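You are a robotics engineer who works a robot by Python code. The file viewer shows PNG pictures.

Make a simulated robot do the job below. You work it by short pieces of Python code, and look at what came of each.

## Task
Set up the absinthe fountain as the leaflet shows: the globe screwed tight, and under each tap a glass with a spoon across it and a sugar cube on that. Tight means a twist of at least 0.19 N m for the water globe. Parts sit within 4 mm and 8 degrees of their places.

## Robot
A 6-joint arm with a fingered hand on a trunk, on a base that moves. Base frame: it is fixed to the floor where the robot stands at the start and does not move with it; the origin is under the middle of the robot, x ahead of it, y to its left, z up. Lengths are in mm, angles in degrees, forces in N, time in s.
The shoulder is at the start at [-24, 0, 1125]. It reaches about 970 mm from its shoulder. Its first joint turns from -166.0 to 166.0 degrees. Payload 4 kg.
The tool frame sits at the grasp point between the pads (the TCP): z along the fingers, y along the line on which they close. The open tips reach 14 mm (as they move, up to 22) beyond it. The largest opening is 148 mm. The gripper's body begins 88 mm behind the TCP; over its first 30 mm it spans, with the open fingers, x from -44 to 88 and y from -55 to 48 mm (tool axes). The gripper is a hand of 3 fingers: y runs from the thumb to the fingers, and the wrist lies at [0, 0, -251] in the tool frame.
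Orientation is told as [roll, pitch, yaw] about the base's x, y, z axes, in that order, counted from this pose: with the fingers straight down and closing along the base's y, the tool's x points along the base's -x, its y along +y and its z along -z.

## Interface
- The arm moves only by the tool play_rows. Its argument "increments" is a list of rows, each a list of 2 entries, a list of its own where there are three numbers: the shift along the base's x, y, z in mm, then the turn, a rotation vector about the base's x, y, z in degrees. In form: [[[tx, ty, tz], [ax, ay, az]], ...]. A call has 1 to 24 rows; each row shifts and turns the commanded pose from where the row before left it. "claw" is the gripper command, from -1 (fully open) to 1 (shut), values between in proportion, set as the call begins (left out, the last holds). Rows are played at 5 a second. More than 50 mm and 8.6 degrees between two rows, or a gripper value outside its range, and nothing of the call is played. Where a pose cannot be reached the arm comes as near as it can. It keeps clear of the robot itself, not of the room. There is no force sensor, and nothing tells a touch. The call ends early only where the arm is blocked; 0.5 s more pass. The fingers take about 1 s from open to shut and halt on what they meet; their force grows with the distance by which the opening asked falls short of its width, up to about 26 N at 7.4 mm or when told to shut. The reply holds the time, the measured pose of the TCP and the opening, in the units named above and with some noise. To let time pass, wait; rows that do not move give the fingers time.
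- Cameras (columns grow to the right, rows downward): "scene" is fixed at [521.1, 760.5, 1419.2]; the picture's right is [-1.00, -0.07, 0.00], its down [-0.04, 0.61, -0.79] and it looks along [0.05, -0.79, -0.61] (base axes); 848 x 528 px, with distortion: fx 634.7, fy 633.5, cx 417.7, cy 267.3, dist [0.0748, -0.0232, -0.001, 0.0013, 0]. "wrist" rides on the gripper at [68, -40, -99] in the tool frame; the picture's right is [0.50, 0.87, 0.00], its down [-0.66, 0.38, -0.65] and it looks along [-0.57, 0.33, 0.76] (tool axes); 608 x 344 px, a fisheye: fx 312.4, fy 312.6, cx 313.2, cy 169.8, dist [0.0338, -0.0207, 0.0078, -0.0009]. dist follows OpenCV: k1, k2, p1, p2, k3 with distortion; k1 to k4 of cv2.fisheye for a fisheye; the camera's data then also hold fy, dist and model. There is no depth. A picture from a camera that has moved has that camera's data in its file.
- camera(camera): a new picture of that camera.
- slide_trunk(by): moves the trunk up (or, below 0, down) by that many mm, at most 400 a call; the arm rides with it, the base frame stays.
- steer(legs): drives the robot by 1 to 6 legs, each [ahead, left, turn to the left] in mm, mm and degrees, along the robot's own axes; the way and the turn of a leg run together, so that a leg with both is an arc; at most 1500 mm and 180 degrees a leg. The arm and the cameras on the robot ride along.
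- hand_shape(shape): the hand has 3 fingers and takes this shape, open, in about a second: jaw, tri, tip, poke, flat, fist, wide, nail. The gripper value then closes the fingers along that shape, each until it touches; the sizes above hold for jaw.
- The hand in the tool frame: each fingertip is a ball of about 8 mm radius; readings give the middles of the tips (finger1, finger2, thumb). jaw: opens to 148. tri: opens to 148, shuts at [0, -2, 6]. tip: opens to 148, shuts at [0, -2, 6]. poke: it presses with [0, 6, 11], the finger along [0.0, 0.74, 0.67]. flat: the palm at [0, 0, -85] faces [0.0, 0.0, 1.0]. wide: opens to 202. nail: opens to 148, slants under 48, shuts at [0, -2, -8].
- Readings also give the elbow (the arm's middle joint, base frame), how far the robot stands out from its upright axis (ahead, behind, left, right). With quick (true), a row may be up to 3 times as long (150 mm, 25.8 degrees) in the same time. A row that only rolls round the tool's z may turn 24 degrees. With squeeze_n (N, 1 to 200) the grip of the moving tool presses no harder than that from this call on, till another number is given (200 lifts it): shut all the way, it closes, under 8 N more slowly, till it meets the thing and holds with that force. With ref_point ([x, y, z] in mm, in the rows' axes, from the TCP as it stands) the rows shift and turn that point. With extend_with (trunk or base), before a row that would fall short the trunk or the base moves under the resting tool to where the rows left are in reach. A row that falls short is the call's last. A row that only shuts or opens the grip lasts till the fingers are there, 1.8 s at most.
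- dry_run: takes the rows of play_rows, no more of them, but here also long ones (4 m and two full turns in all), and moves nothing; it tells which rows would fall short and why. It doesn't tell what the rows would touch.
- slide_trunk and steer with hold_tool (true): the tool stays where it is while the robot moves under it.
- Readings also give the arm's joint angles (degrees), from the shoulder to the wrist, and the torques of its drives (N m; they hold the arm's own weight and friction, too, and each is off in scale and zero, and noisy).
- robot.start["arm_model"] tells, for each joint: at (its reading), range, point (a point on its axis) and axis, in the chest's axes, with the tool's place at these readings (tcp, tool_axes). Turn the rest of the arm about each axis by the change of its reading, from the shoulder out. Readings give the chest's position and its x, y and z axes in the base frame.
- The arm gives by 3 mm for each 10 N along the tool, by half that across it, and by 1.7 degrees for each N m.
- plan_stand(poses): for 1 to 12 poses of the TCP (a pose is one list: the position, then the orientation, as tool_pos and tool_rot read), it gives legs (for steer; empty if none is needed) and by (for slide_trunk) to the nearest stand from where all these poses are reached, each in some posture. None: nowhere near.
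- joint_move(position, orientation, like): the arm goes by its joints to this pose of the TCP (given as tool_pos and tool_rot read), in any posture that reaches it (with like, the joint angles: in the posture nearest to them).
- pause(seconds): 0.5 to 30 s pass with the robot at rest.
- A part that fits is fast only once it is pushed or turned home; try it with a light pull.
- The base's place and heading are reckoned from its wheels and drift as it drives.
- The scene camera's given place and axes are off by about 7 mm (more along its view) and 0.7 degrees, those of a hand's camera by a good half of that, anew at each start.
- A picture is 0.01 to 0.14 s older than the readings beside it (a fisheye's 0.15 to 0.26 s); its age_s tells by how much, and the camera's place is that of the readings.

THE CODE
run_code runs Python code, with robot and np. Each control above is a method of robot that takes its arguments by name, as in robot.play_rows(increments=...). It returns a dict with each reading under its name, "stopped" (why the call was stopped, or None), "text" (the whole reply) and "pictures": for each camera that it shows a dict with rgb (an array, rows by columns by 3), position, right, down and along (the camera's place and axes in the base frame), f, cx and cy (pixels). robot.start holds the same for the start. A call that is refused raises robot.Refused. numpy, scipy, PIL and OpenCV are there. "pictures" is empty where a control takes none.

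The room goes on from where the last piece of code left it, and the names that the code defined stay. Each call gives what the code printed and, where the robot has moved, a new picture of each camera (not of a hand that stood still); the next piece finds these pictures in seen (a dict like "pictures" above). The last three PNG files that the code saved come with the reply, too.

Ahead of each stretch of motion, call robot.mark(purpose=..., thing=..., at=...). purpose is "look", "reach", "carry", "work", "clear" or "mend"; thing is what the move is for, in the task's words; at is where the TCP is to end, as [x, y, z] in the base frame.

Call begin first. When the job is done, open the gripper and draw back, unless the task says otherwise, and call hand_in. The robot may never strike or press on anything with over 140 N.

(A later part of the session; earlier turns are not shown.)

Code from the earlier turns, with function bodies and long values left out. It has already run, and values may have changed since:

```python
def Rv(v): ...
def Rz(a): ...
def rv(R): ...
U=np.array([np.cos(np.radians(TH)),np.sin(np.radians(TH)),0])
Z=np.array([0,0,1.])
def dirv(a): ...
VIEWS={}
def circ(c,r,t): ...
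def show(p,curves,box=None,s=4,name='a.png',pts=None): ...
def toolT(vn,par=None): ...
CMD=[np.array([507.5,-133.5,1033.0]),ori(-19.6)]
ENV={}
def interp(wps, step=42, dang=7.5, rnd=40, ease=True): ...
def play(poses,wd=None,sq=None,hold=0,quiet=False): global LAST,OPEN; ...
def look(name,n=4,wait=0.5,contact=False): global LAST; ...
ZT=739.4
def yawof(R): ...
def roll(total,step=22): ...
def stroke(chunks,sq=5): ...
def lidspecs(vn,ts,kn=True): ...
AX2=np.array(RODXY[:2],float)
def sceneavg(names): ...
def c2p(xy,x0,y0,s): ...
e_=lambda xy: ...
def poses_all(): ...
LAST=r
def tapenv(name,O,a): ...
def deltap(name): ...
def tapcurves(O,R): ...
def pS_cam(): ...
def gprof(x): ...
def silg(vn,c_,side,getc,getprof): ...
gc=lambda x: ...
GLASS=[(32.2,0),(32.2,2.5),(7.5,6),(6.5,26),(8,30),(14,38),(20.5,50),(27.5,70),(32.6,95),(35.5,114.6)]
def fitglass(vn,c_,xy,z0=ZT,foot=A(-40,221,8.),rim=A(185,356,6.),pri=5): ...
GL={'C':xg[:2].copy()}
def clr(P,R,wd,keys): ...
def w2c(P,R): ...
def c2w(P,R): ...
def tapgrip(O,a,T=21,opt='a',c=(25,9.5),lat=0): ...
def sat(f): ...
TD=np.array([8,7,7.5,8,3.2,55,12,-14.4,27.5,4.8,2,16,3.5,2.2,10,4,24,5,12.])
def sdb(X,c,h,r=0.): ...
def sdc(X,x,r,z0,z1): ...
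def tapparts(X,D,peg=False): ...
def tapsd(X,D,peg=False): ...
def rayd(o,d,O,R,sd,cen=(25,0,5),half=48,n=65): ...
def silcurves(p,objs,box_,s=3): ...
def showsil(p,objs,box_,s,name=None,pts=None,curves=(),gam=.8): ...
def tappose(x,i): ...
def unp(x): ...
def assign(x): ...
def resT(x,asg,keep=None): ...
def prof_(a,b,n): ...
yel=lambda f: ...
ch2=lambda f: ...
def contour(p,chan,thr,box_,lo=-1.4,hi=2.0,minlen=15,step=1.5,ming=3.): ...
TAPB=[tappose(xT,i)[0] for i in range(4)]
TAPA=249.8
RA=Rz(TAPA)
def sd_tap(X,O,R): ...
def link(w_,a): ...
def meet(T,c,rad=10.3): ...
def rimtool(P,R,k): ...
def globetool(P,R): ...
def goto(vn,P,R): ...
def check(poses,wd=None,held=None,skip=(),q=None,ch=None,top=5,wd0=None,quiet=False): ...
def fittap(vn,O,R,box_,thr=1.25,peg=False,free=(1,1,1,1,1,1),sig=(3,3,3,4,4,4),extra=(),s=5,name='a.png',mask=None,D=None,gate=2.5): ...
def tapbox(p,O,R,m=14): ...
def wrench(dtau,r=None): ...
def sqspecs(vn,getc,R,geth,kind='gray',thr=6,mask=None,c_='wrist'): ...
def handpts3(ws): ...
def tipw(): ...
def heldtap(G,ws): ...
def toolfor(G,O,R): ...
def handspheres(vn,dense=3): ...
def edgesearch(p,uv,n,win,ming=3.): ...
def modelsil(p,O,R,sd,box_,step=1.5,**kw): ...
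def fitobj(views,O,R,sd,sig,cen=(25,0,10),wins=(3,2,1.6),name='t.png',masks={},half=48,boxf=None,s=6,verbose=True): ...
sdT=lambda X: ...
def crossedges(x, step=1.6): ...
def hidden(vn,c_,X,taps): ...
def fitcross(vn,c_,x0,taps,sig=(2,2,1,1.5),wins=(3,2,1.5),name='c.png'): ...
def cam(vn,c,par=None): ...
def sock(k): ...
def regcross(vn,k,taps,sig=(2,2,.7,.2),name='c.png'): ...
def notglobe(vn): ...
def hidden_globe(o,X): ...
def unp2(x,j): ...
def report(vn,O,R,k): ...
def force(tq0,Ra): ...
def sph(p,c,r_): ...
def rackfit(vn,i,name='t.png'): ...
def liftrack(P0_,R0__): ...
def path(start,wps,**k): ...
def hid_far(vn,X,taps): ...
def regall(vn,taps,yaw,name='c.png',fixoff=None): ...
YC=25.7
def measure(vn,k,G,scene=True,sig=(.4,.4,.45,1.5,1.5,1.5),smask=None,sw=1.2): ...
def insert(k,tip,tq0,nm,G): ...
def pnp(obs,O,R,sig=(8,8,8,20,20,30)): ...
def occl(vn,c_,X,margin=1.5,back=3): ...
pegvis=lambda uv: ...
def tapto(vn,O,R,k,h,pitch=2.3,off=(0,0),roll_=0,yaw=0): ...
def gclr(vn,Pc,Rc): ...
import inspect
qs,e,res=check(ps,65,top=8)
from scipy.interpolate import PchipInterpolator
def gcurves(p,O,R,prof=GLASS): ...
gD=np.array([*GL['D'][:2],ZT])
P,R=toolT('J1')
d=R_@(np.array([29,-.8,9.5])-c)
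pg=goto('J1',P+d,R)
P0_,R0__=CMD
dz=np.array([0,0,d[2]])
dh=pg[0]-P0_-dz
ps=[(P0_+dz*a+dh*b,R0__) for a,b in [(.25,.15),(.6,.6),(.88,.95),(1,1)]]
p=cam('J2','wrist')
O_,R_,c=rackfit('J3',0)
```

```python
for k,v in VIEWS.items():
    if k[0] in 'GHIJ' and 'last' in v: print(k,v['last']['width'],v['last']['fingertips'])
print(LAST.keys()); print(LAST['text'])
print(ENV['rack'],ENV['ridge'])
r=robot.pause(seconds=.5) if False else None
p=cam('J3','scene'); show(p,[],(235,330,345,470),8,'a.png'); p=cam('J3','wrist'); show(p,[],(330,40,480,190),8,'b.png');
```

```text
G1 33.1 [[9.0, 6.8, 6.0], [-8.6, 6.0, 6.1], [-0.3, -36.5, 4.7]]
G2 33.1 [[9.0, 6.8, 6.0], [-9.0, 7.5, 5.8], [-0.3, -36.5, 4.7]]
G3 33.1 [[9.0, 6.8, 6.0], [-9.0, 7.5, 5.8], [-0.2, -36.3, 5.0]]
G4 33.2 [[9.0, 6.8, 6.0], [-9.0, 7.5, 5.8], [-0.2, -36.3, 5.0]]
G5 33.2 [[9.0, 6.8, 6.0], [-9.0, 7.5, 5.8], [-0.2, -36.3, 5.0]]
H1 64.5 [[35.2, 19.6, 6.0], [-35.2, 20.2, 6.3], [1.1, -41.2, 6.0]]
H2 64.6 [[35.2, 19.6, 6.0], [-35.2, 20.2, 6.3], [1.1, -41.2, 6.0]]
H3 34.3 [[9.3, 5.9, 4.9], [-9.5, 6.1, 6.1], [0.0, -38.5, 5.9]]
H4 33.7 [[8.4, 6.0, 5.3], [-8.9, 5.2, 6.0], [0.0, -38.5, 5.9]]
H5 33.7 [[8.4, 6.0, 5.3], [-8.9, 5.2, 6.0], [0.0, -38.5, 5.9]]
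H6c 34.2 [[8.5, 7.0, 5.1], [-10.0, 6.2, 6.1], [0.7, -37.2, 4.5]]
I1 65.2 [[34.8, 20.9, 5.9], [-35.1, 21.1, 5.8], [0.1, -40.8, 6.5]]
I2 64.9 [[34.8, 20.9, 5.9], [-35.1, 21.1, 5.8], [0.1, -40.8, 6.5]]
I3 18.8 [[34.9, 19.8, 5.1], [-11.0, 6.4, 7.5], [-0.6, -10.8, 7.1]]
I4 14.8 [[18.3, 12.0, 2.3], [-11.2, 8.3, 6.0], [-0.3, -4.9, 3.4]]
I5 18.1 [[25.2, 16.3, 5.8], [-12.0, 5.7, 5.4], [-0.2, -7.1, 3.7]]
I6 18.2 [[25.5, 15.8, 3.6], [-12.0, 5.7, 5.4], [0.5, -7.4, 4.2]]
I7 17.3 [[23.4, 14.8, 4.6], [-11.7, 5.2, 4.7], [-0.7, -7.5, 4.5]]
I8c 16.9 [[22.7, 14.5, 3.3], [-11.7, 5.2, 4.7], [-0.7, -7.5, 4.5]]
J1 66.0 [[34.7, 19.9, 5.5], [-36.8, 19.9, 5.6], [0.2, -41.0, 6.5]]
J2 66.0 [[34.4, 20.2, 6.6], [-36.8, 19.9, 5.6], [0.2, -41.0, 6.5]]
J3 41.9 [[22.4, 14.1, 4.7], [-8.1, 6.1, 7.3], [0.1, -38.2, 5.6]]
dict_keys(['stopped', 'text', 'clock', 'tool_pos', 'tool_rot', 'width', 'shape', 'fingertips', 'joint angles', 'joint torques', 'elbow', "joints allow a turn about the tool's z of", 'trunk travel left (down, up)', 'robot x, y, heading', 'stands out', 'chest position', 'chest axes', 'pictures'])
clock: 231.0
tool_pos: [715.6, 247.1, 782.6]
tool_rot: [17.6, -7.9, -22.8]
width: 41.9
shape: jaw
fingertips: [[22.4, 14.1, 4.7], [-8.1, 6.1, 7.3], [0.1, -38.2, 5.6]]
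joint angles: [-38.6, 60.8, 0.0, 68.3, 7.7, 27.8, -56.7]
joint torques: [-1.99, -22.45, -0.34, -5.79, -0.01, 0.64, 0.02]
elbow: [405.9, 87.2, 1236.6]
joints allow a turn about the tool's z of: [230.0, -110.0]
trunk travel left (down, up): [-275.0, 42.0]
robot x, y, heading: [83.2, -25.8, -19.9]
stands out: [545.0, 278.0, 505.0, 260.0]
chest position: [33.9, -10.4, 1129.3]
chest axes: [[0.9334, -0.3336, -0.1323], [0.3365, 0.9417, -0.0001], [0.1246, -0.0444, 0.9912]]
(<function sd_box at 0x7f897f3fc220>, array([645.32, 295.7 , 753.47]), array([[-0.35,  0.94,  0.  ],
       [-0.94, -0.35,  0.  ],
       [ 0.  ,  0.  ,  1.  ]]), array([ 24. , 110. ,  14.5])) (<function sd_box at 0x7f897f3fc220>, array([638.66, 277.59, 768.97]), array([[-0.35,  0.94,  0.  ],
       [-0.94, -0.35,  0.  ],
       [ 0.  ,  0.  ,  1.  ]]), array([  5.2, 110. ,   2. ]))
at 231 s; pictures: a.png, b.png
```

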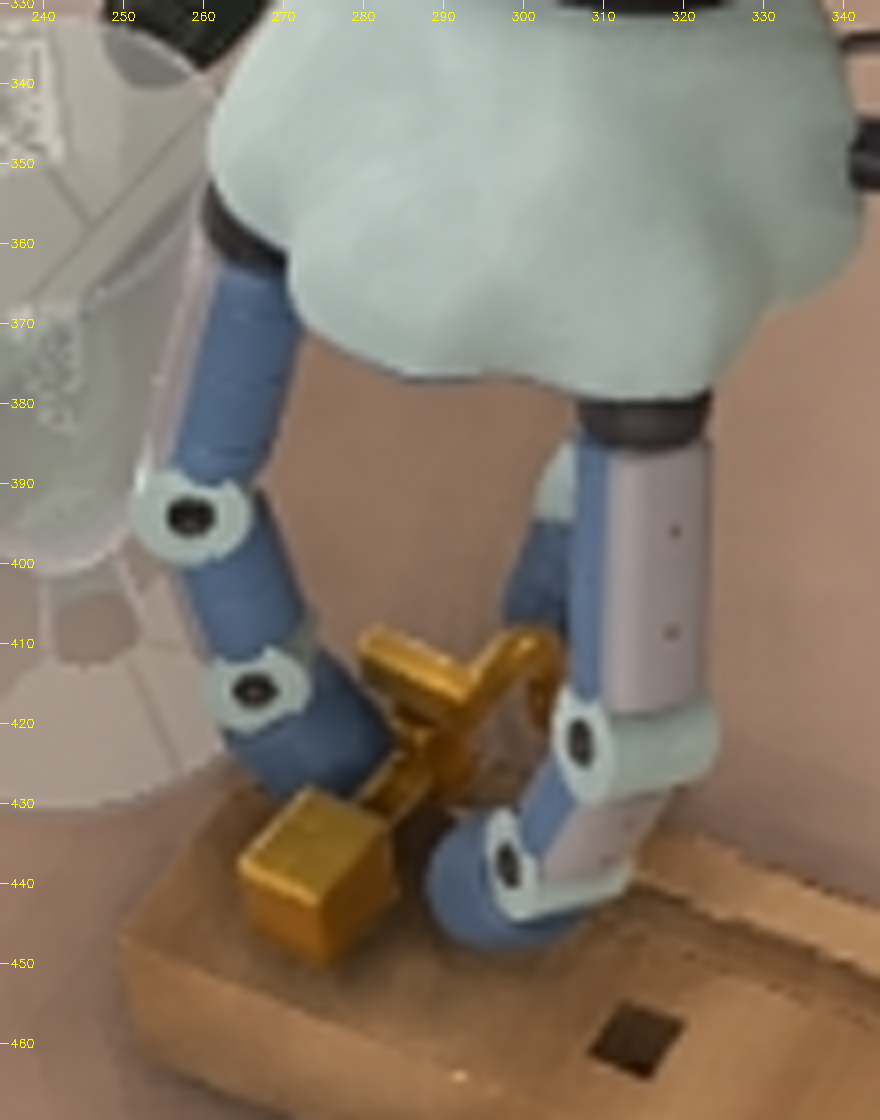

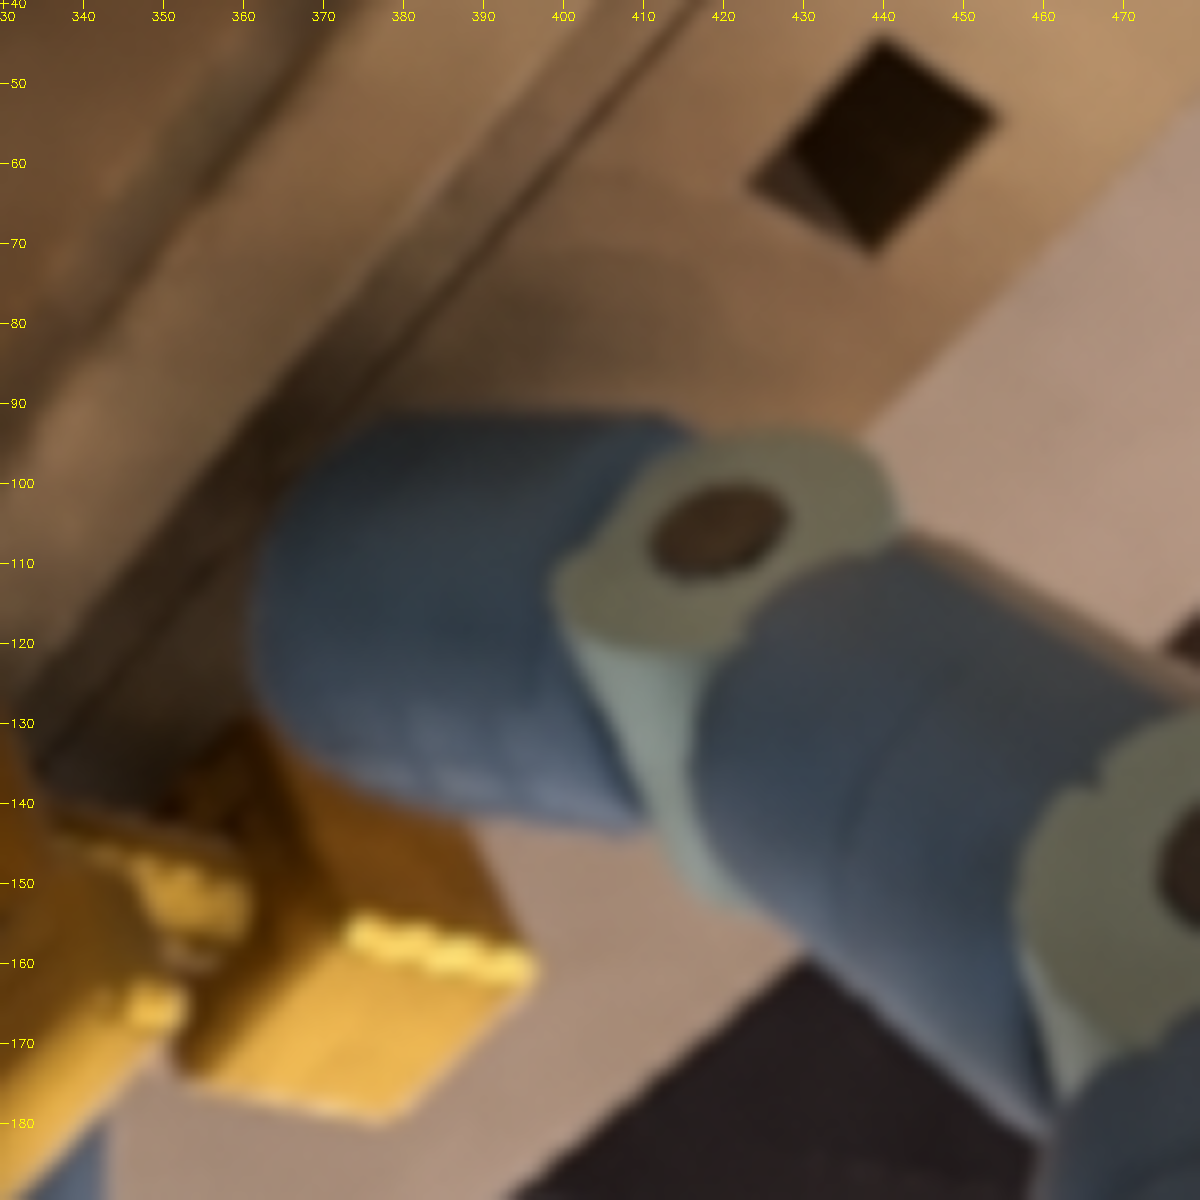

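```python
print(wrench(np.array(LAST['joint torques'])-np.array(VIEWS['J2']['last']['joint torques']))[:3]@RA)
P0_,R0__=CMD; PL0=(P0_.copy(),R0__.copy())
robot.mark(purpose='carry',thing='tap',at=[float(x) for x in P0_+Z*3])
play([(P0_+Z*1.5,R0__),(P0_+Z*3,R0__)],hold=1)
look('J4',n=6,wait=0,contact=True); O_,R_,c=rackfit('J4',0); print(rv(RA.T@R_),(O_-TAPB[0])@RA)
```

```text
[ 1.48 -1.24  0.86]
t 231.7 pos [720.3, 248.5, 783.3] err [ 6.68  1.99 -1.58] [ 0.42 -0.66  0.32] w 29.9 q [-38.5, 61.0, 0.0, 67.7, 8.0, 27.9, -57.5] 
   tq [-2.43, -22.82, -0.41, -3.47, 0.31, 2.31, 0.11] tips [[15.5, 5.8, 1.9], [-2.8, 4.3, 4.9], [0.3, -23.5, 2.0]]
J4 P [719.26 248.16 783.46] read-Pm [ 1.04  0.34 -0.16] Pm-cmd-b [ 3.63  1.45 -3.02] rot-cmd [ 0.43 -0.64  0.34] w 29.9
dx [ 1.22  0.16  1.51 -0.12 -0.23 -0.15] +- [0.43 0.47 0.38 0.29 0.21 0.36] n [66] med [0.52]
centre in tap frame [23.71  2.07  7.33] tips [[18.9, -13.9, 10.8], [20.0, 4.6, 10.1], [47.3, 1.5, 3.8]]
[-0.12 -0.23 -0.15] [1.26 0.21 1.41]
at 232 s; pictures: scene, wrist, t.png
```

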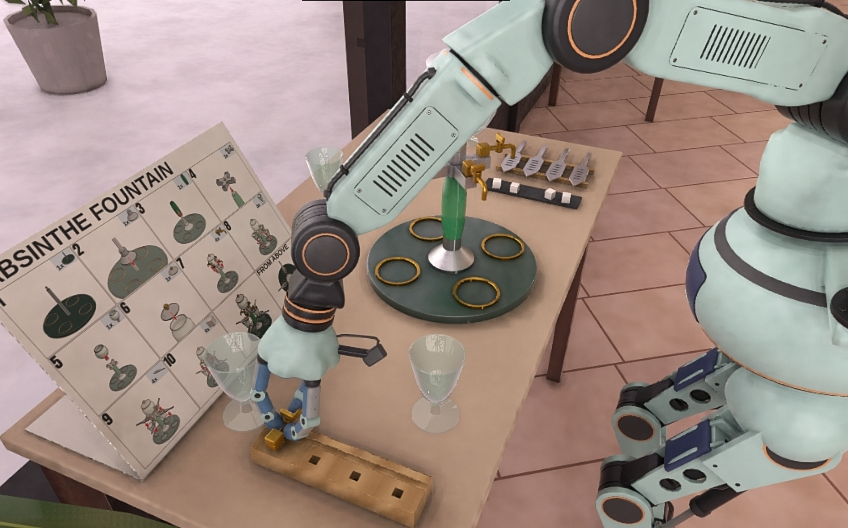

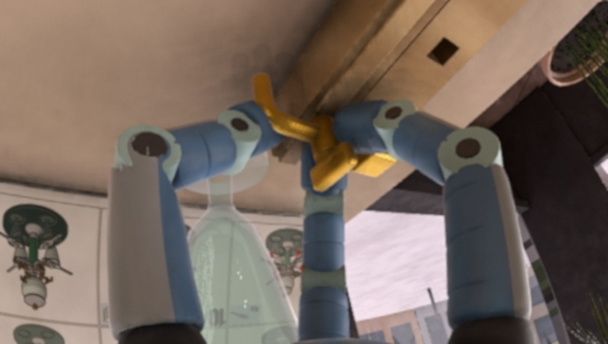

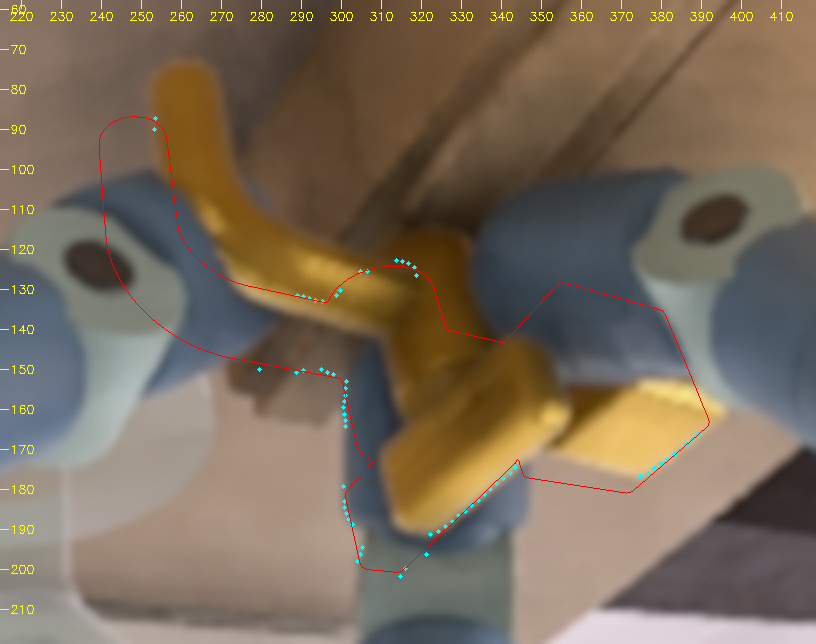

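```python
O_,R_=fitobj([('J4','wrist',.7)],TAPB[0]+Z*1.5,RA@Rv([0,-3,-8]),lambda X:tapsd(X,TD),(3,3,3,6,6,6),wins=(12,8,5,2.6,1.8),name='a.png'); print(rv(RA.T@R_),(O_-TAPB[0])@RA)
P,R=toolT('J4'); print('tips',((np.array(LAST['fingertips'])@R.T+P-O_)@R_).round(1).tolist())
print(wrench(np.array(LAST['joint torques'])-np.array(VIEWS['J2']['last']['joint torques']))[:3]@RA)
print(TD)
```

```text
dx [-1.21 -0.41 -3.4  -0.64  3.16  3.03] +- [0.17 0.16 0.15 0.32 0.18 0.27] n [150] med [0.19]
[-0.5   0.2  -4.99] [-1.82 -1.6  -0.6 ]
tips [[22.8, -10.3, 12.9], [22.4, 8.3, 12.3], [49.9, 7.5, 6.3]]
[ 6.54 -8.08  5.44]
[  8.43   7.67   8.6    9.36   3.6   55.01   9.25 -13.11  28.09   5.87   2.48  19.22   3.72   2.65  10.82   4.76  24.56   4.96  14.76]
at 232 s; pictures: a.png
```

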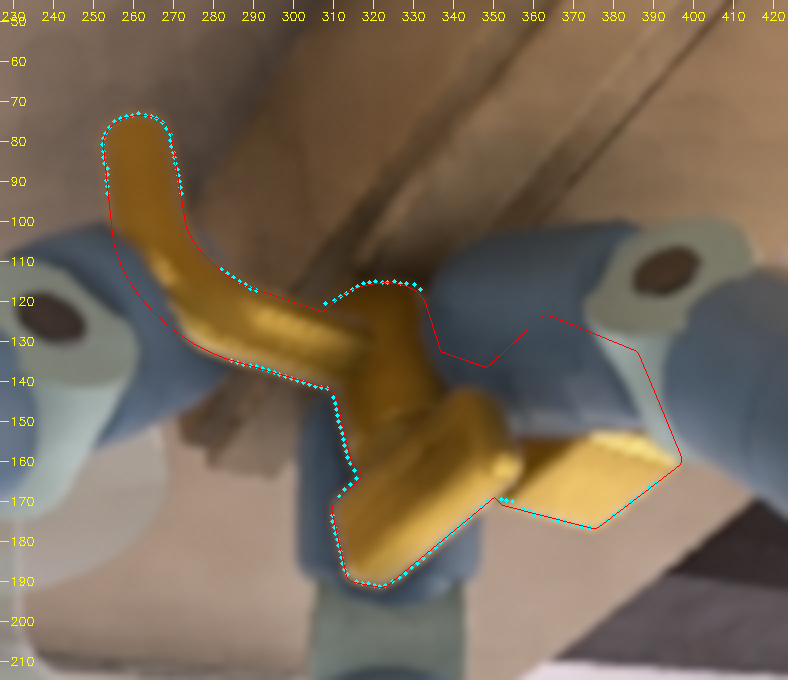

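```python
robot.mark(purpose='mend',thing='tap',at=[float(x) for x in CMD[0]])
P0_,R0__=CMD
play([(P0_,R0__)],wd=65,hold=1)
look('J5',n=6,wait=0)
O_,R_=fitobj([('J5','wrist',.7)],TAPB[0]+RA@[-.8,-.8,-1],RA@Rv([0,0,-3]),lambda X:tapsd(X,TD),(2,2,2,2,2,4),wins=(9,5,2.6,1.8),name='t.png'); print(rv(RA.T@R_),(O_-TAPB[0])@RA)
P,R=toolT('J5'); print('centre',(P+R[:,2]*6-O_)@R_,'tips',((np.array(LAST['fingertips'])@R.T+P-O_)@R_).round(1).tolist())
```

```text
t 232.9 pos [716.7, 246.0, 786.0] err [ 3.08 -0.51  1.12] [ 0.22 -0.36 -0.22] w 66.6 q [-38.6, 60.6, 0.0, 68.2, 7.4, 28.1, -56.5] 
   tq [-2.08, -24.04, -0.32, -7.03, 0.13, -0.16, -0.08] tips [[34.7, 19.2, 6.2], [-34.5, 21.3, 6.1], [-0.4, -40.9, 5.9]]
J5 P [715.67 246.62 785.82] read-Pm [ 1.01 -0.58  0.46] Pm-cmd-b [ 0.07 -0.13 -0.94] rot-cmd [ 0.26 -0.33 -0.19] w 66.6
dx [-0.78 -0.6  -0.74  0.53  0.09 -1.17] +- [0.14 0.15 0.15 0.29 0.16 0.16] n [239] med [0.2]
[ 0.53  0.08 -4.17] [-1.59 -0.76 -1.7 ]
centre [29.14  2.4  12.91] tips [[11.7, -33.2, 14.0], [7.9, 35.2, 23.5], [68.1, 5.4, 0.9]]
at 233 s; pictures: scene, wrist, t.png
```

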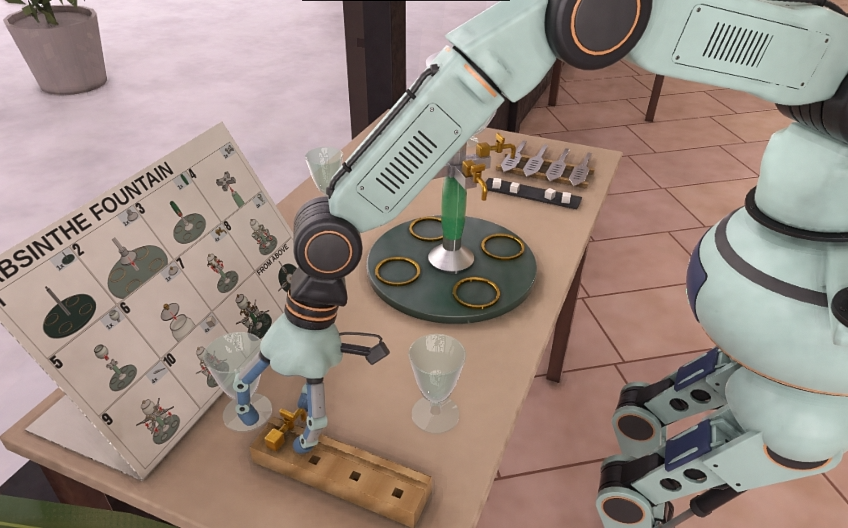

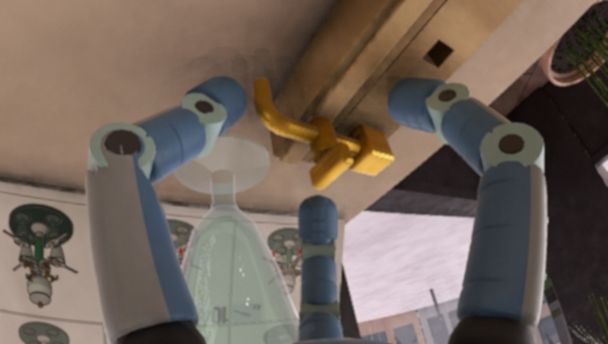

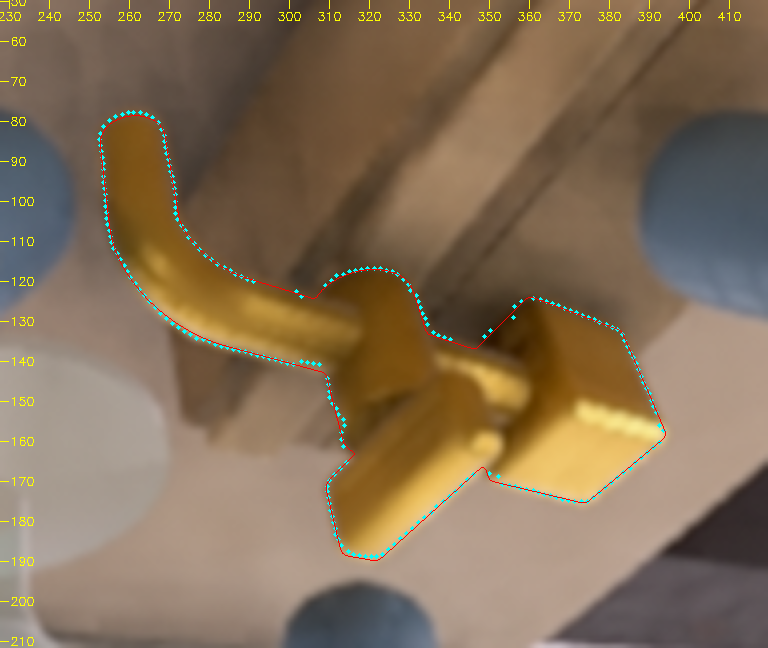

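```python
aT=TAPA-4.2
print('now',clr(P,R,66,['glassD','rack','ridge']))
for T,lat,dy,cz in [(17,8,0,12),(18,6,0,11.8),(18,7,0,12),(18,5,0,11.5),(17,5,0,11.5),(18,6,2,11.8)]:
    Pg,Rg=tapgrip(O_,aT+dy,T,'a',(29,cz),lat); Pg=Pg-dirv(aT+90)*(.3+dy*.63)
    tp=lambda w:((np.array([dirv(a)*(8+w/2)+Z*6 for a in (30,150,270)])@Rg.T+Pg-O_)@R_).round(1).tolist()
    print(T,lat,dy,cz,clr(Pg+[-.8,-.5,1],Rg,66,['glassD']),'f1@37',tp(37)[0],'shut',tp(6)[:2],'thumb',tp(60)[2])
```

```text
now {'glassD': (1.2, 15), 'rack': (3.2, 11), 'ridge': (10.1, 11)}
17 8 0 12 {'glassD': (0.9, 15)} f1@37 [15.4, -22.9, 13.1] shut [[23.3, -9.6, 12.5], [24.1, 9.3, 14.8]] thumb [65.3, -0.3, 1.0]
18 6 0 11.8 {'glassD': (-0.8, 15)} f1@37 [15.6, -23.0, 13.9] shut [[23.4, -9.7, 12.7], [24.1, 9.3, 14.4]] thumb [65.1, -0.3, 0.2]
18 7 0 12 {'glassD': (-0.2, 15)} f1@37 [15.5, -23.0, 13.7] shut [[23.4, -9.7, 12.7], [24.1, 9.3, 14.8]] thumb [65.1, -0.3, 0.4]
18 5 0 11.5 {'glassD': (-1.2, 15)} f1@37 [15.7, -23.0, 13.9] shut [[23.5, -9.7, 12.5], [24.0, 9.3, 13.9]] thumb [65.1, -0.3, -0.1]
17 5 0 11.5 {'glassD': (-0.6, 15)} f1@37 [15.7, -23.0, 13.7] shut [[23.5, -9.7, 12.4], [24.0, 9.3, 13.9]] thumb [65.3, -0.3, 0.5]
18 6 2 11.8 {'glassD': (0.7, 15)} f1@37 [16.4, -23.7, 13.9] shut [[23.8, -10.1, 12.7], [23.7, 8.9, 14.4]] thumb [65.1, 0.7, 0.2]
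at 233 s; pictures: none, as the robot has not moved
```

```python
Pg,Rg=tapgrip(O_,aT+1,17.5,'a',(29,12),7); Pg=Pg-dirv(aT+90)*(.4+1.13)
pg=goto('J5',Pg,Rg); print(pg[0]-CMD[0],rv(pg[1]@CMD[1].T))
robot.mark(purpose='mend',thing='tap',at=[float(x) for x in pg[0]])
play(interp([pg]))
look('J6',n=6,wait=0)
O_,R_=fitobj([('J6','wrist',.7)],O_,R_,lambda X:tapsd(X,TD),(1.5,1.5,1.5,1,1,1),wins=(5,2.6,1.8),name='t.png'); print(rv(RA.T@R_),(O_-TAPB[0])@RA)
P,R=toolT('J6'); print('centre',(P+R[:,2]*6-O_)@R_,'tips',((np.array(LAST['fingertips'])@R.T+P-O_)@R_).round(1).tolist())
```

```text
[-2.91  1.54 -0.87] [ 0.57  1.04 -2.71]
t 233.8 pos [713.1, 247.9, 787.3] err [ 2.39 -0.15  3.29] [ 0.52 -0.39 -0.27] w 66.5 q [-38.7, 60.4, 0.0, 68.6, 7.6, 28.2, -53.4] 
   tq [-2.68, -24.34, -0.5, -7.2, 0.17, -0.3, -0.14] tips [[34.7, 19.2, 6.2], [-34.5, 21.3, 6.1], [-0.4, -40.9, 5.9]]
J6 P [712.69 247.82 786.86] read-Pm [ 0.42  0.26 -0.09] Pm-cmd-b [-0.03 -0.61  1.78] rot-cmd [ 0.48 -0.39 -0.32] w 66.5
dx [ 0.27 -0.87  1.02  0.09  0.08 -0.05] +- [0.16 0.17 0.18 0.3  0.16 0.17] n [220] med [0.19]
[ 0.63  0.16 -4.22] [-1.39 -1.62 -0.66]
centre [29.02  0.04 12.96] tips [[9.9, -34.7, 14.9], [9.4, 34.1, 22.9], [68.0, 0.9, 0.7]]
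at 234 s; pictures: scene, wrist, t.png
```

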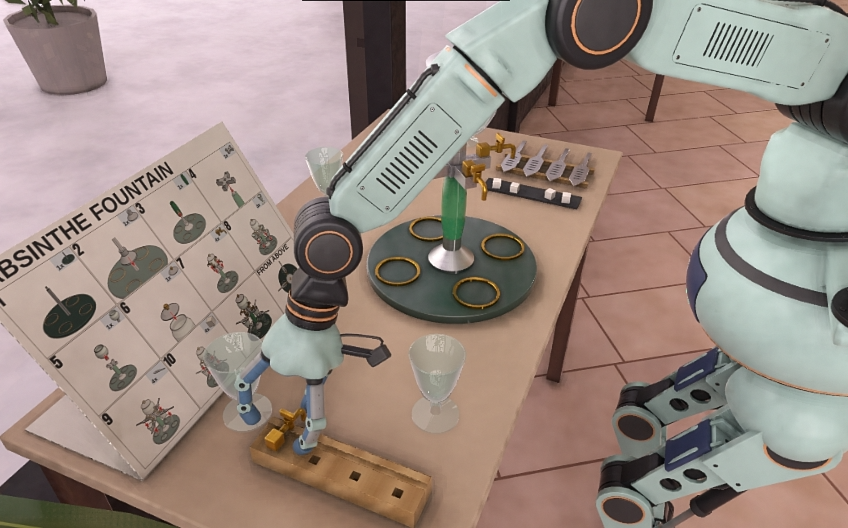

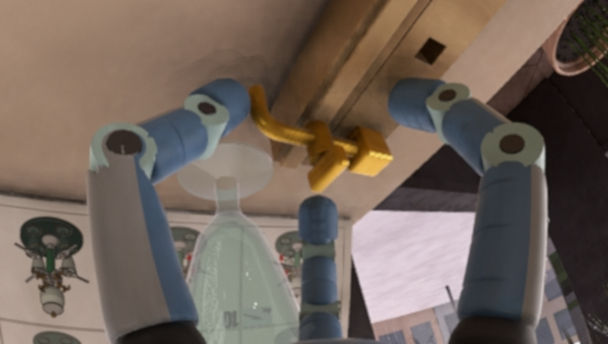

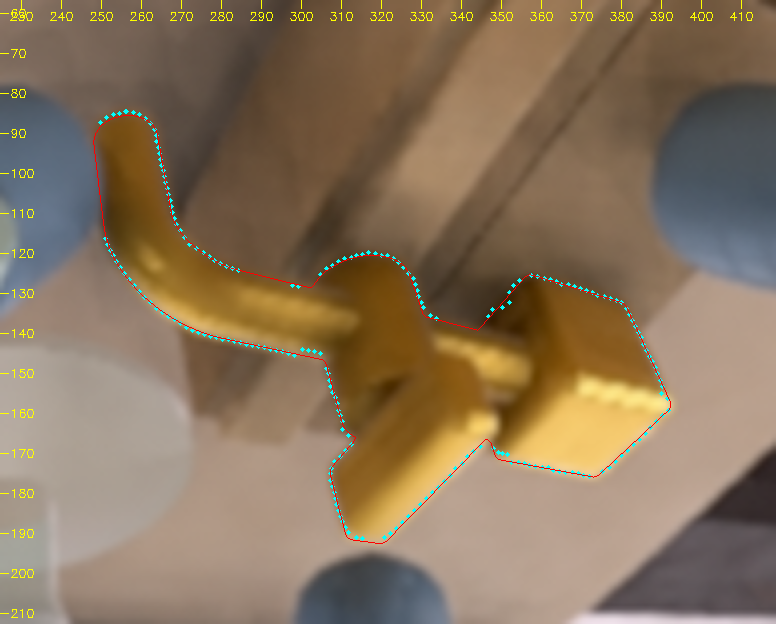

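```python
P0_,R0__=CMD; d=R_@np.array([0,-.9,-1.1])
robot.mark(purpose='mend',thing='tap',at=[float(x) for x in P0_+d])
play([(P0_+d,R0__)],quiet=True); tqo=np.array(LAST['joint torques'])
play([],wd=0,sq=18,hold=1)
look('J7',n=6,wait=0,contact=True)
O_,R_=fitobj([('J7','wrist',.7)],O_,R_,lambda X:tapsd(X,TD),(1.5,1.5,1.5,2,2,3),wins=(6,2.6,1.8),name='t.png'); print(rv(RA.T@R_),(O_-TAPB[0])@RA)
P,R=toolT('J7'); print('centre',(P+R[:,2]*6-O_)@R_,'tips',((np.array(LAST['fingertips'])@R.T+P-O_)@R_).round(1).tolist()); print(force(tqo,RA))
```

```text
t 237.2 pos [713.1, 249.5, 784.2] err [3.2  1.08 1.3 ] [ 0.38 -0.22 -0.19] w 35.9 q [-38.8, 60.6, 0.0, 68.6, 7.6, 28.2, -53.3] 
   tq [-1.69, -24.15, -0.22, -7.64, -0.03, -0.15, -0.04] tips [[9.0, 5.1, 4.8], [-9.8, 5.8, 5.2], [-0.2, -38.3, 5.5]]
J7 P [712.65 248.82 784.58] read-Pm [ 0.45  0.68 -0.38] Pm-cmd-b [0.75 0.2  0.08] rot-cmd [ 0.42 -0.23 -0.2 ] w 35.9
dx [-0.23  1.34 -0.72  0.26  0.01  0.22] +- [0.21 0.24 0.22 0.41 0.22 0.27] n [125] med [0.11]
[ 0.89  0.15 -4.  ] [-1.53 -0.3  -1.36]
centre [28.36 -1.79 11.41] tips [[23.6, -10.9, 13.2], [23.3, 7.8, 14.9], [65.0, -1.4, 0.4]]
[0.61 0.73 0.42]
at 237 s; pictures: scene, wrist, t.png
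```

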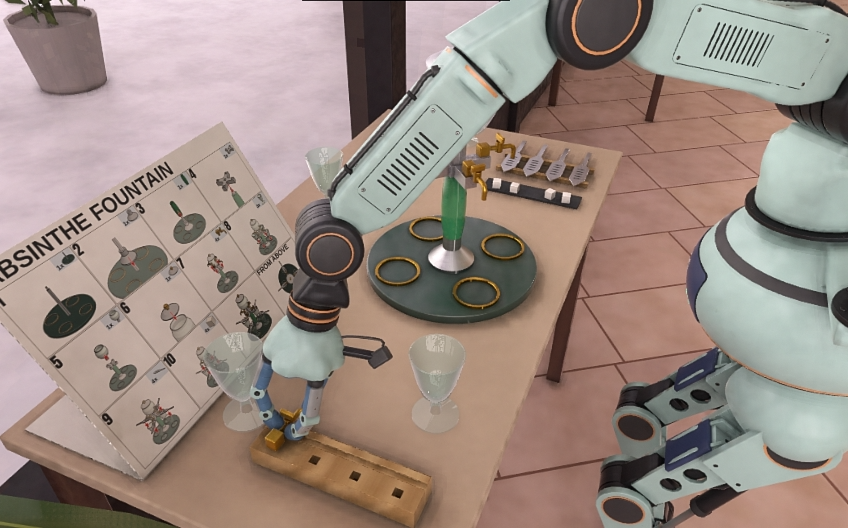

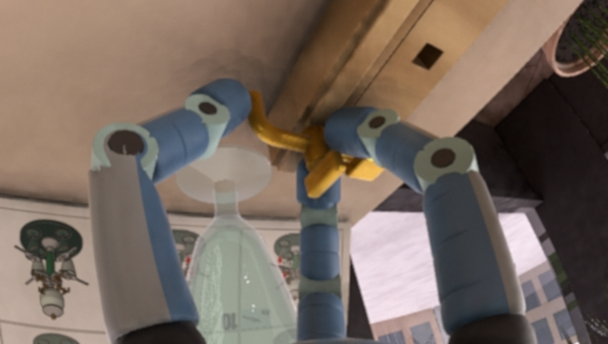

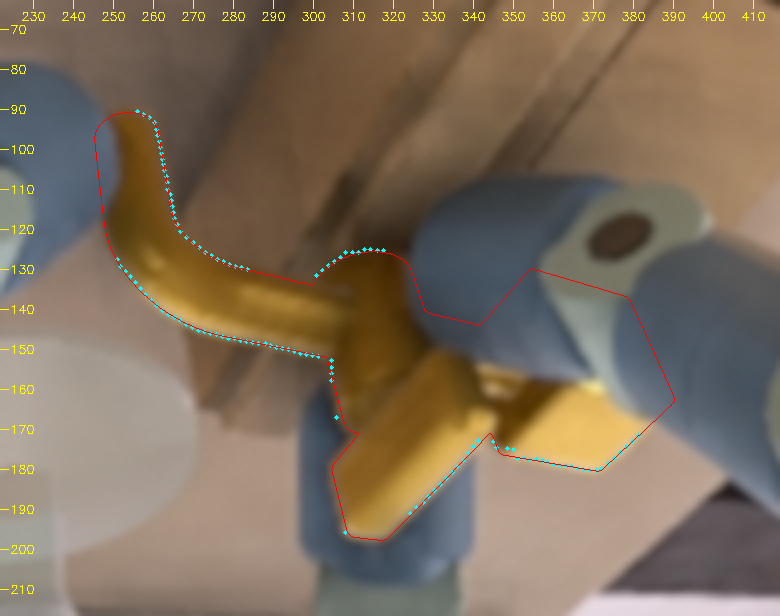

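```python
G=(R.T@(O_-P),R.T@R_); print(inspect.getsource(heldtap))
ENV.pop('T0',None)
a=YC+270; oa=dirv(a); P0_,R0__=CMD
lift=[(P0_+Z*z-U*d,R0__) for z,d in [(3,0),(8,0),(15,0),(26,2),(46,8)]]
Pt,Rt=toolfor(G,sock(3)+Z*28+oa*3,Rz(a)@Rv([0,2,0])); pt=w2c(Pt,Rt); print(pt[0])
ax=np.array([*AX2,0.]); Rm=lambda f:Rv(rv(pt[1]@R0__.T)*f)@R0__
wps=[(P0_+Z*130-U*25,Rm(.1)),(ax+dirv(15)*175+Z*1010,Rm(.6)),(ax+dirv(-35)*165+Z*1020,Rm(.9)),(pt[0]+oa*38+Z*14,pt[1]),pt]
ps=lift+path(lift[-1],wps,rnd=60)
qs,e,res=check(ps,30,held=heldtap(G) if len(inspect.signature(heldtap).parameters)==1 else heldtap(*G),top=12); print(qs[::3].round(0))
```

```text
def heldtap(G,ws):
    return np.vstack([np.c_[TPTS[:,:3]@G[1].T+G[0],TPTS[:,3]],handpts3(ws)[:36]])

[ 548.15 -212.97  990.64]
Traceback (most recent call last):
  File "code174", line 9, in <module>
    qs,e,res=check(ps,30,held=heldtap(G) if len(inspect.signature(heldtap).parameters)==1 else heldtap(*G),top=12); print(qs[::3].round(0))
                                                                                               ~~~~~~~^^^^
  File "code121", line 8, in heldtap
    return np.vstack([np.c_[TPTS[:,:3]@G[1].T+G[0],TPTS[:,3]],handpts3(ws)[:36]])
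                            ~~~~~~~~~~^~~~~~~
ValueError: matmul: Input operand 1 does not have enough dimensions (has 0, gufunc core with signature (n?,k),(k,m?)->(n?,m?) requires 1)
at 237 s; pictures: none, as the robot has not moved
```

```python
qs,e,res=check(ps,6,wd0=6,held=heldtap(G,(6,6,60)),top=12); print(qs[::3].round(0))
qs,e,res=check(ps[5:],6,wd0=6,held=heldtap(G,(6,6,60)),top=12,q=qs[5])
```

```text
n 24 ikerr 0.1 qend [  10.   32.    0.   85.   18.   69. -153.] maxdq [ 4.  4.  0. 10.  3.  5.  8.] min|J6| 28.0
  clear [('rack', (-10.7, 0, 78)), ('ridge', (-0.7, 0, 35)), ('glassD', (5.2, 2, 15)), ('globe', (7.2, 23, 69)), ('crossB', (15.0, 23, 78)), ('lid', (15.5, 23, 42)), ('table', (17.7, 0, 80)), ('glassC', (18.8, 0, 66)), ('crossA', (35.9, 23, 77)), ('rod', (38.1, 23, 68)), ('col', (43.8, 23, 77)), ('t2', (45.2, 23, 68))]
[[ -39.   61.    0.   69.    8.   28.  -53.]
 [ -39.   59.    0.   69.    7.   30.  -52.]
 [ -40.   52.    0.   74.    6.   32.  -52.]
 [ -35.   42.    0.   80.   12.   39.  -68.]
 [ -23.   37.    0.   81.   19.   47.  -91.]
 [ -12.   37.    0.   75.   20.   59. -109.]
 [  -0.   41.    0.   64.   20.   74. -127.]
 [   9.   42.    0.   62.   18.   81. -145.]
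 [  10.   32.    0.   85.   18.   69. -153.]]
n 19 ikerr 0.0 qend [  10.   32.    0.   85.   18.   69. -153.] maxdq [ 4.  4.  0. 10.  3.  5.  8.] min|J6| 31.0
  clear [('globe', (7.2, 18, 69)), ('crossB', (15.0, 18, 78)), ('lid', (15.5, 18, 42)), ('glassD', (32.0, 0, 19)), ('crossA', (35.9, 18, 77)), ('rod', (38.1, 18, 68)), ('col', (43.8, 18, 77)), ('t2', (45.2, 18, 68)), ('t0', (45.3, 18, 70)), ('rack', (54.0, 0, 76)), ('ridge', (54.4, 0, 79)), ('glassC', (65.7, 0, 65))]
at 237 s; pictures: none, as the robot has not moved
```

```python
robot.mark(purpose='carry',thing='tap',at=[float(x) for x in pt[0]])
play(ps[:5],quiet=False)
tp=np.array(LAST['fingertips']); 
if np.linalg.norm(tp[2][:2])>33:
    play(ps[5:]); look('J8',n=6)
    O2,R2,Gk=measure('J8',3,G,scene=False,sig=(1,1,1,3,3,3))
else: look('J8',n=6)
```

```text
t 238.7 pos [705.6, 251.1, 830.5] err [ 3.23 -0.    1.6 ] [ 0.34 -0.31 -0.19] w 35.9 q [-39.7, 54.8, 0.0, 72.2, 6.3, 30.2, -51.3] 
   tq [-2.43, -24.01, -0.19, -8.0, 0.13, -0.18, -0.17] tips [[9.0, 5.1, 4.8], [-9.5, 5.9, 4.9], [0.2, -37.5, 4.7]]
t 242.9 pos [551.3, -212.5, 992.8] err [3.15 0.47 2.16] [ 0.39  0.24 -0.17] w 35.1 q [9.7, 32.1, 0.0, 84.5, 18.4, 70.1, -152.9] 
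   tq [0.28, -19.91, -0.45, -7.65, 0.24, 0.45, -0.04] tips [[9.0, 5.1, 4.8], [-9.5, 5.9, 4.9], [0.2, -37.5, 4.7]]
J8 P [ 550.42 -212.92  992.54] read-Pm [0.86 0.48 0.13] Pm-cmd-b [ 0.39 -0.21  0.43] rot-cmd [ 0.45  0.34 -0.09] w 35.1
J8 e [ 0.77 -1.1  -0.54 -0.14 -0.03 -0.02] was [0. 0. 0.] +- [0.11 0.33 0.29] 63 83 [0.16, 0.15]
dx [-0.82  0.16  0.26  2.03  0.7  -0.89] +- [0.25 0.28 0.27 0.63 0.3  0.35] n [113] med [0.17]
grip [29.2  -1.83 11.28] lean 20.6 rot [ 1.87  3.11 -1.04] peg tip [ 2.76  1.79 13.91] origin [ 3.55  1.3  28.58]
at 243 s; pictures: scene, wrist, c.png, t.png
```

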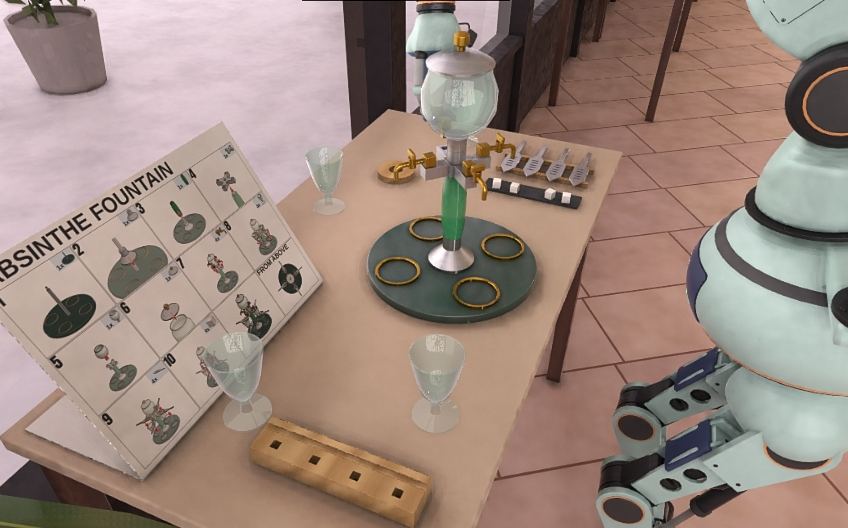

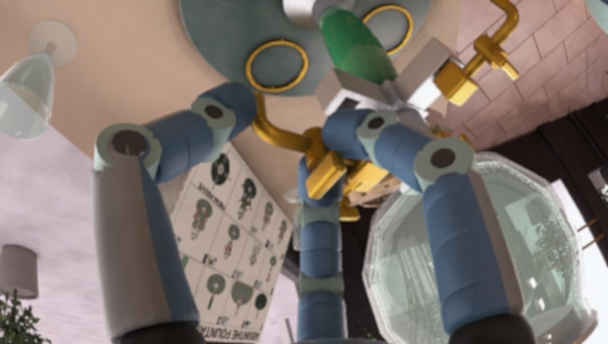

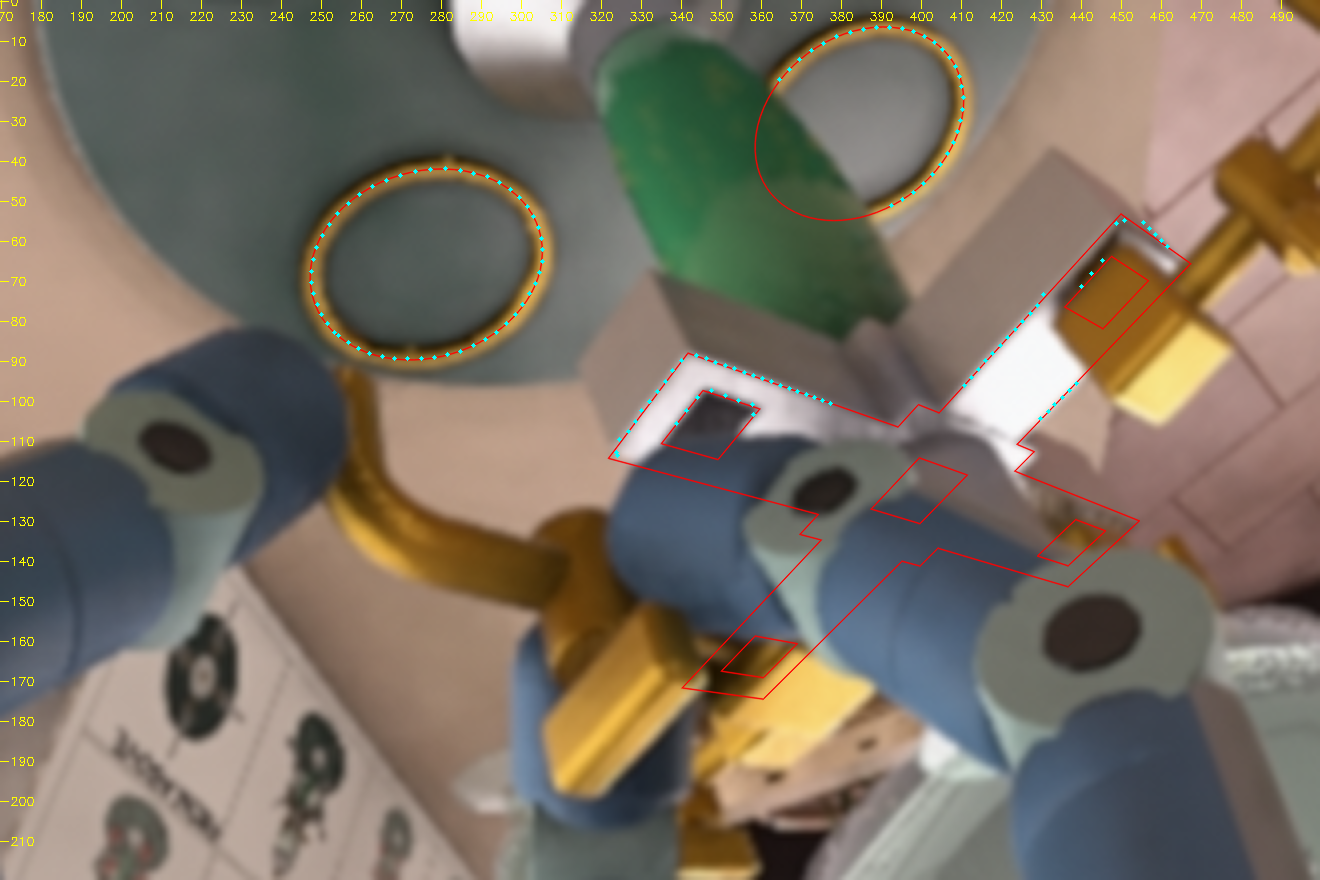

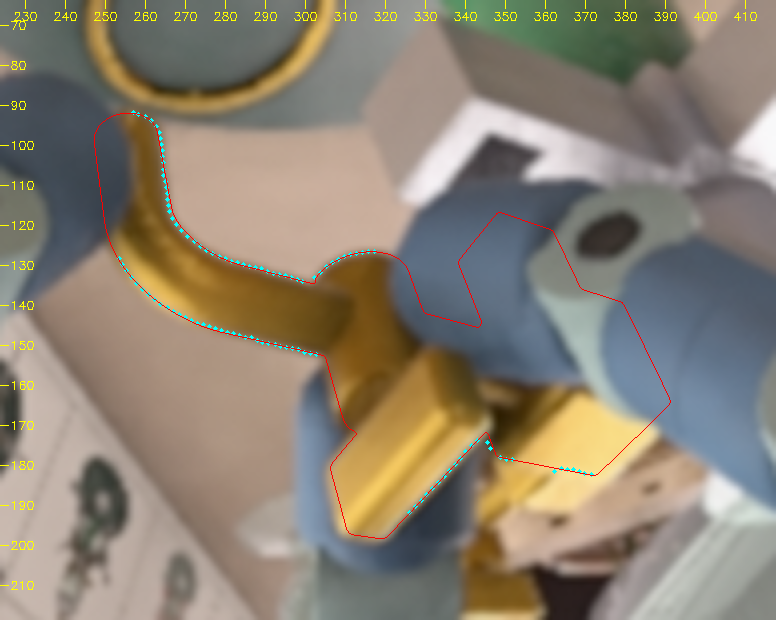

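```python
pt=tapto('J8',O2,R2,3,2.2); ps=interp([(pt[0]+Z*4,pt[1]),pt],step=12)
check(ps,6,wd0=6,held=heldtap(Gk,(6,6,60)))
robot.mark(purpose='carry',thing='tap',at=[float(x) for x in pt[0]])
play(ps); look('J9',n=6,wait=0); tq0=np.array(LAST['joint torques'])
O2,R2,Gk=measure('J9',3,Gk,scene=False)
```

```text
n 2 ikerr 0.3 qend [   9.   32.    0.   86.   16.   68. -152.] maxdq [1. 0. 0. 1. 2. 1. 1.] min|J6| 68.0
  clear [('crossB', (3.9, 1, 78)), ('globe', (8.0, 0, 71)), ('lid', (12.5, 0, 42)), ('crossA', (28.9, 1, 77)), ('rod', (31.4, 1, 77))]
t 244.1 pos [549.3, -210.0, 980.7] err [2.68 0.24 1.22] [ 0.48  0.15 -0.33] w 35.0 q [8.7, 32.8, 0.0, 85.1, 16.5, 69.0, -151.8] 
   tq [0.36, -20.46, -0.45, -7.24, 0.32, 0.31, -0.07] tips [[9.0, 5.1, 4.8], [-9.5, 5.9, 4.9], [0.2, -37.5, 4.7]]
J9 P [ 548.53 -210.16  980.91] read-Pm [ 0.8   0.21 -0.13] Pm-cmd-b [-0.12 -0.17 -0.25] rot-cmd [ 0.5   0.23 -0.35] w 35.0
J9 e [ 0.76 -0.98  0.21 -0.07  0.06  0.01] was [0. 0. 0.] +- [0.28 0.58 0.45] 23 73 [0.49, 0.11]
dx [ 0.33 -0.01  0.51  0.74  1.   -0.57] +- [0.17 0.21 0.21 0.45 0.38 0.4 ] n [127] med [0.21]
grip [28.87 -1.76 10.87] lean 19.5 rot [ 0.81  3.4  -0.81] peg tip [-0.38  0.44  3.48] origin [ 0.49  0.23 18.16]
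at 244 s; pictures: scene, wrist, c.png, t.png
```

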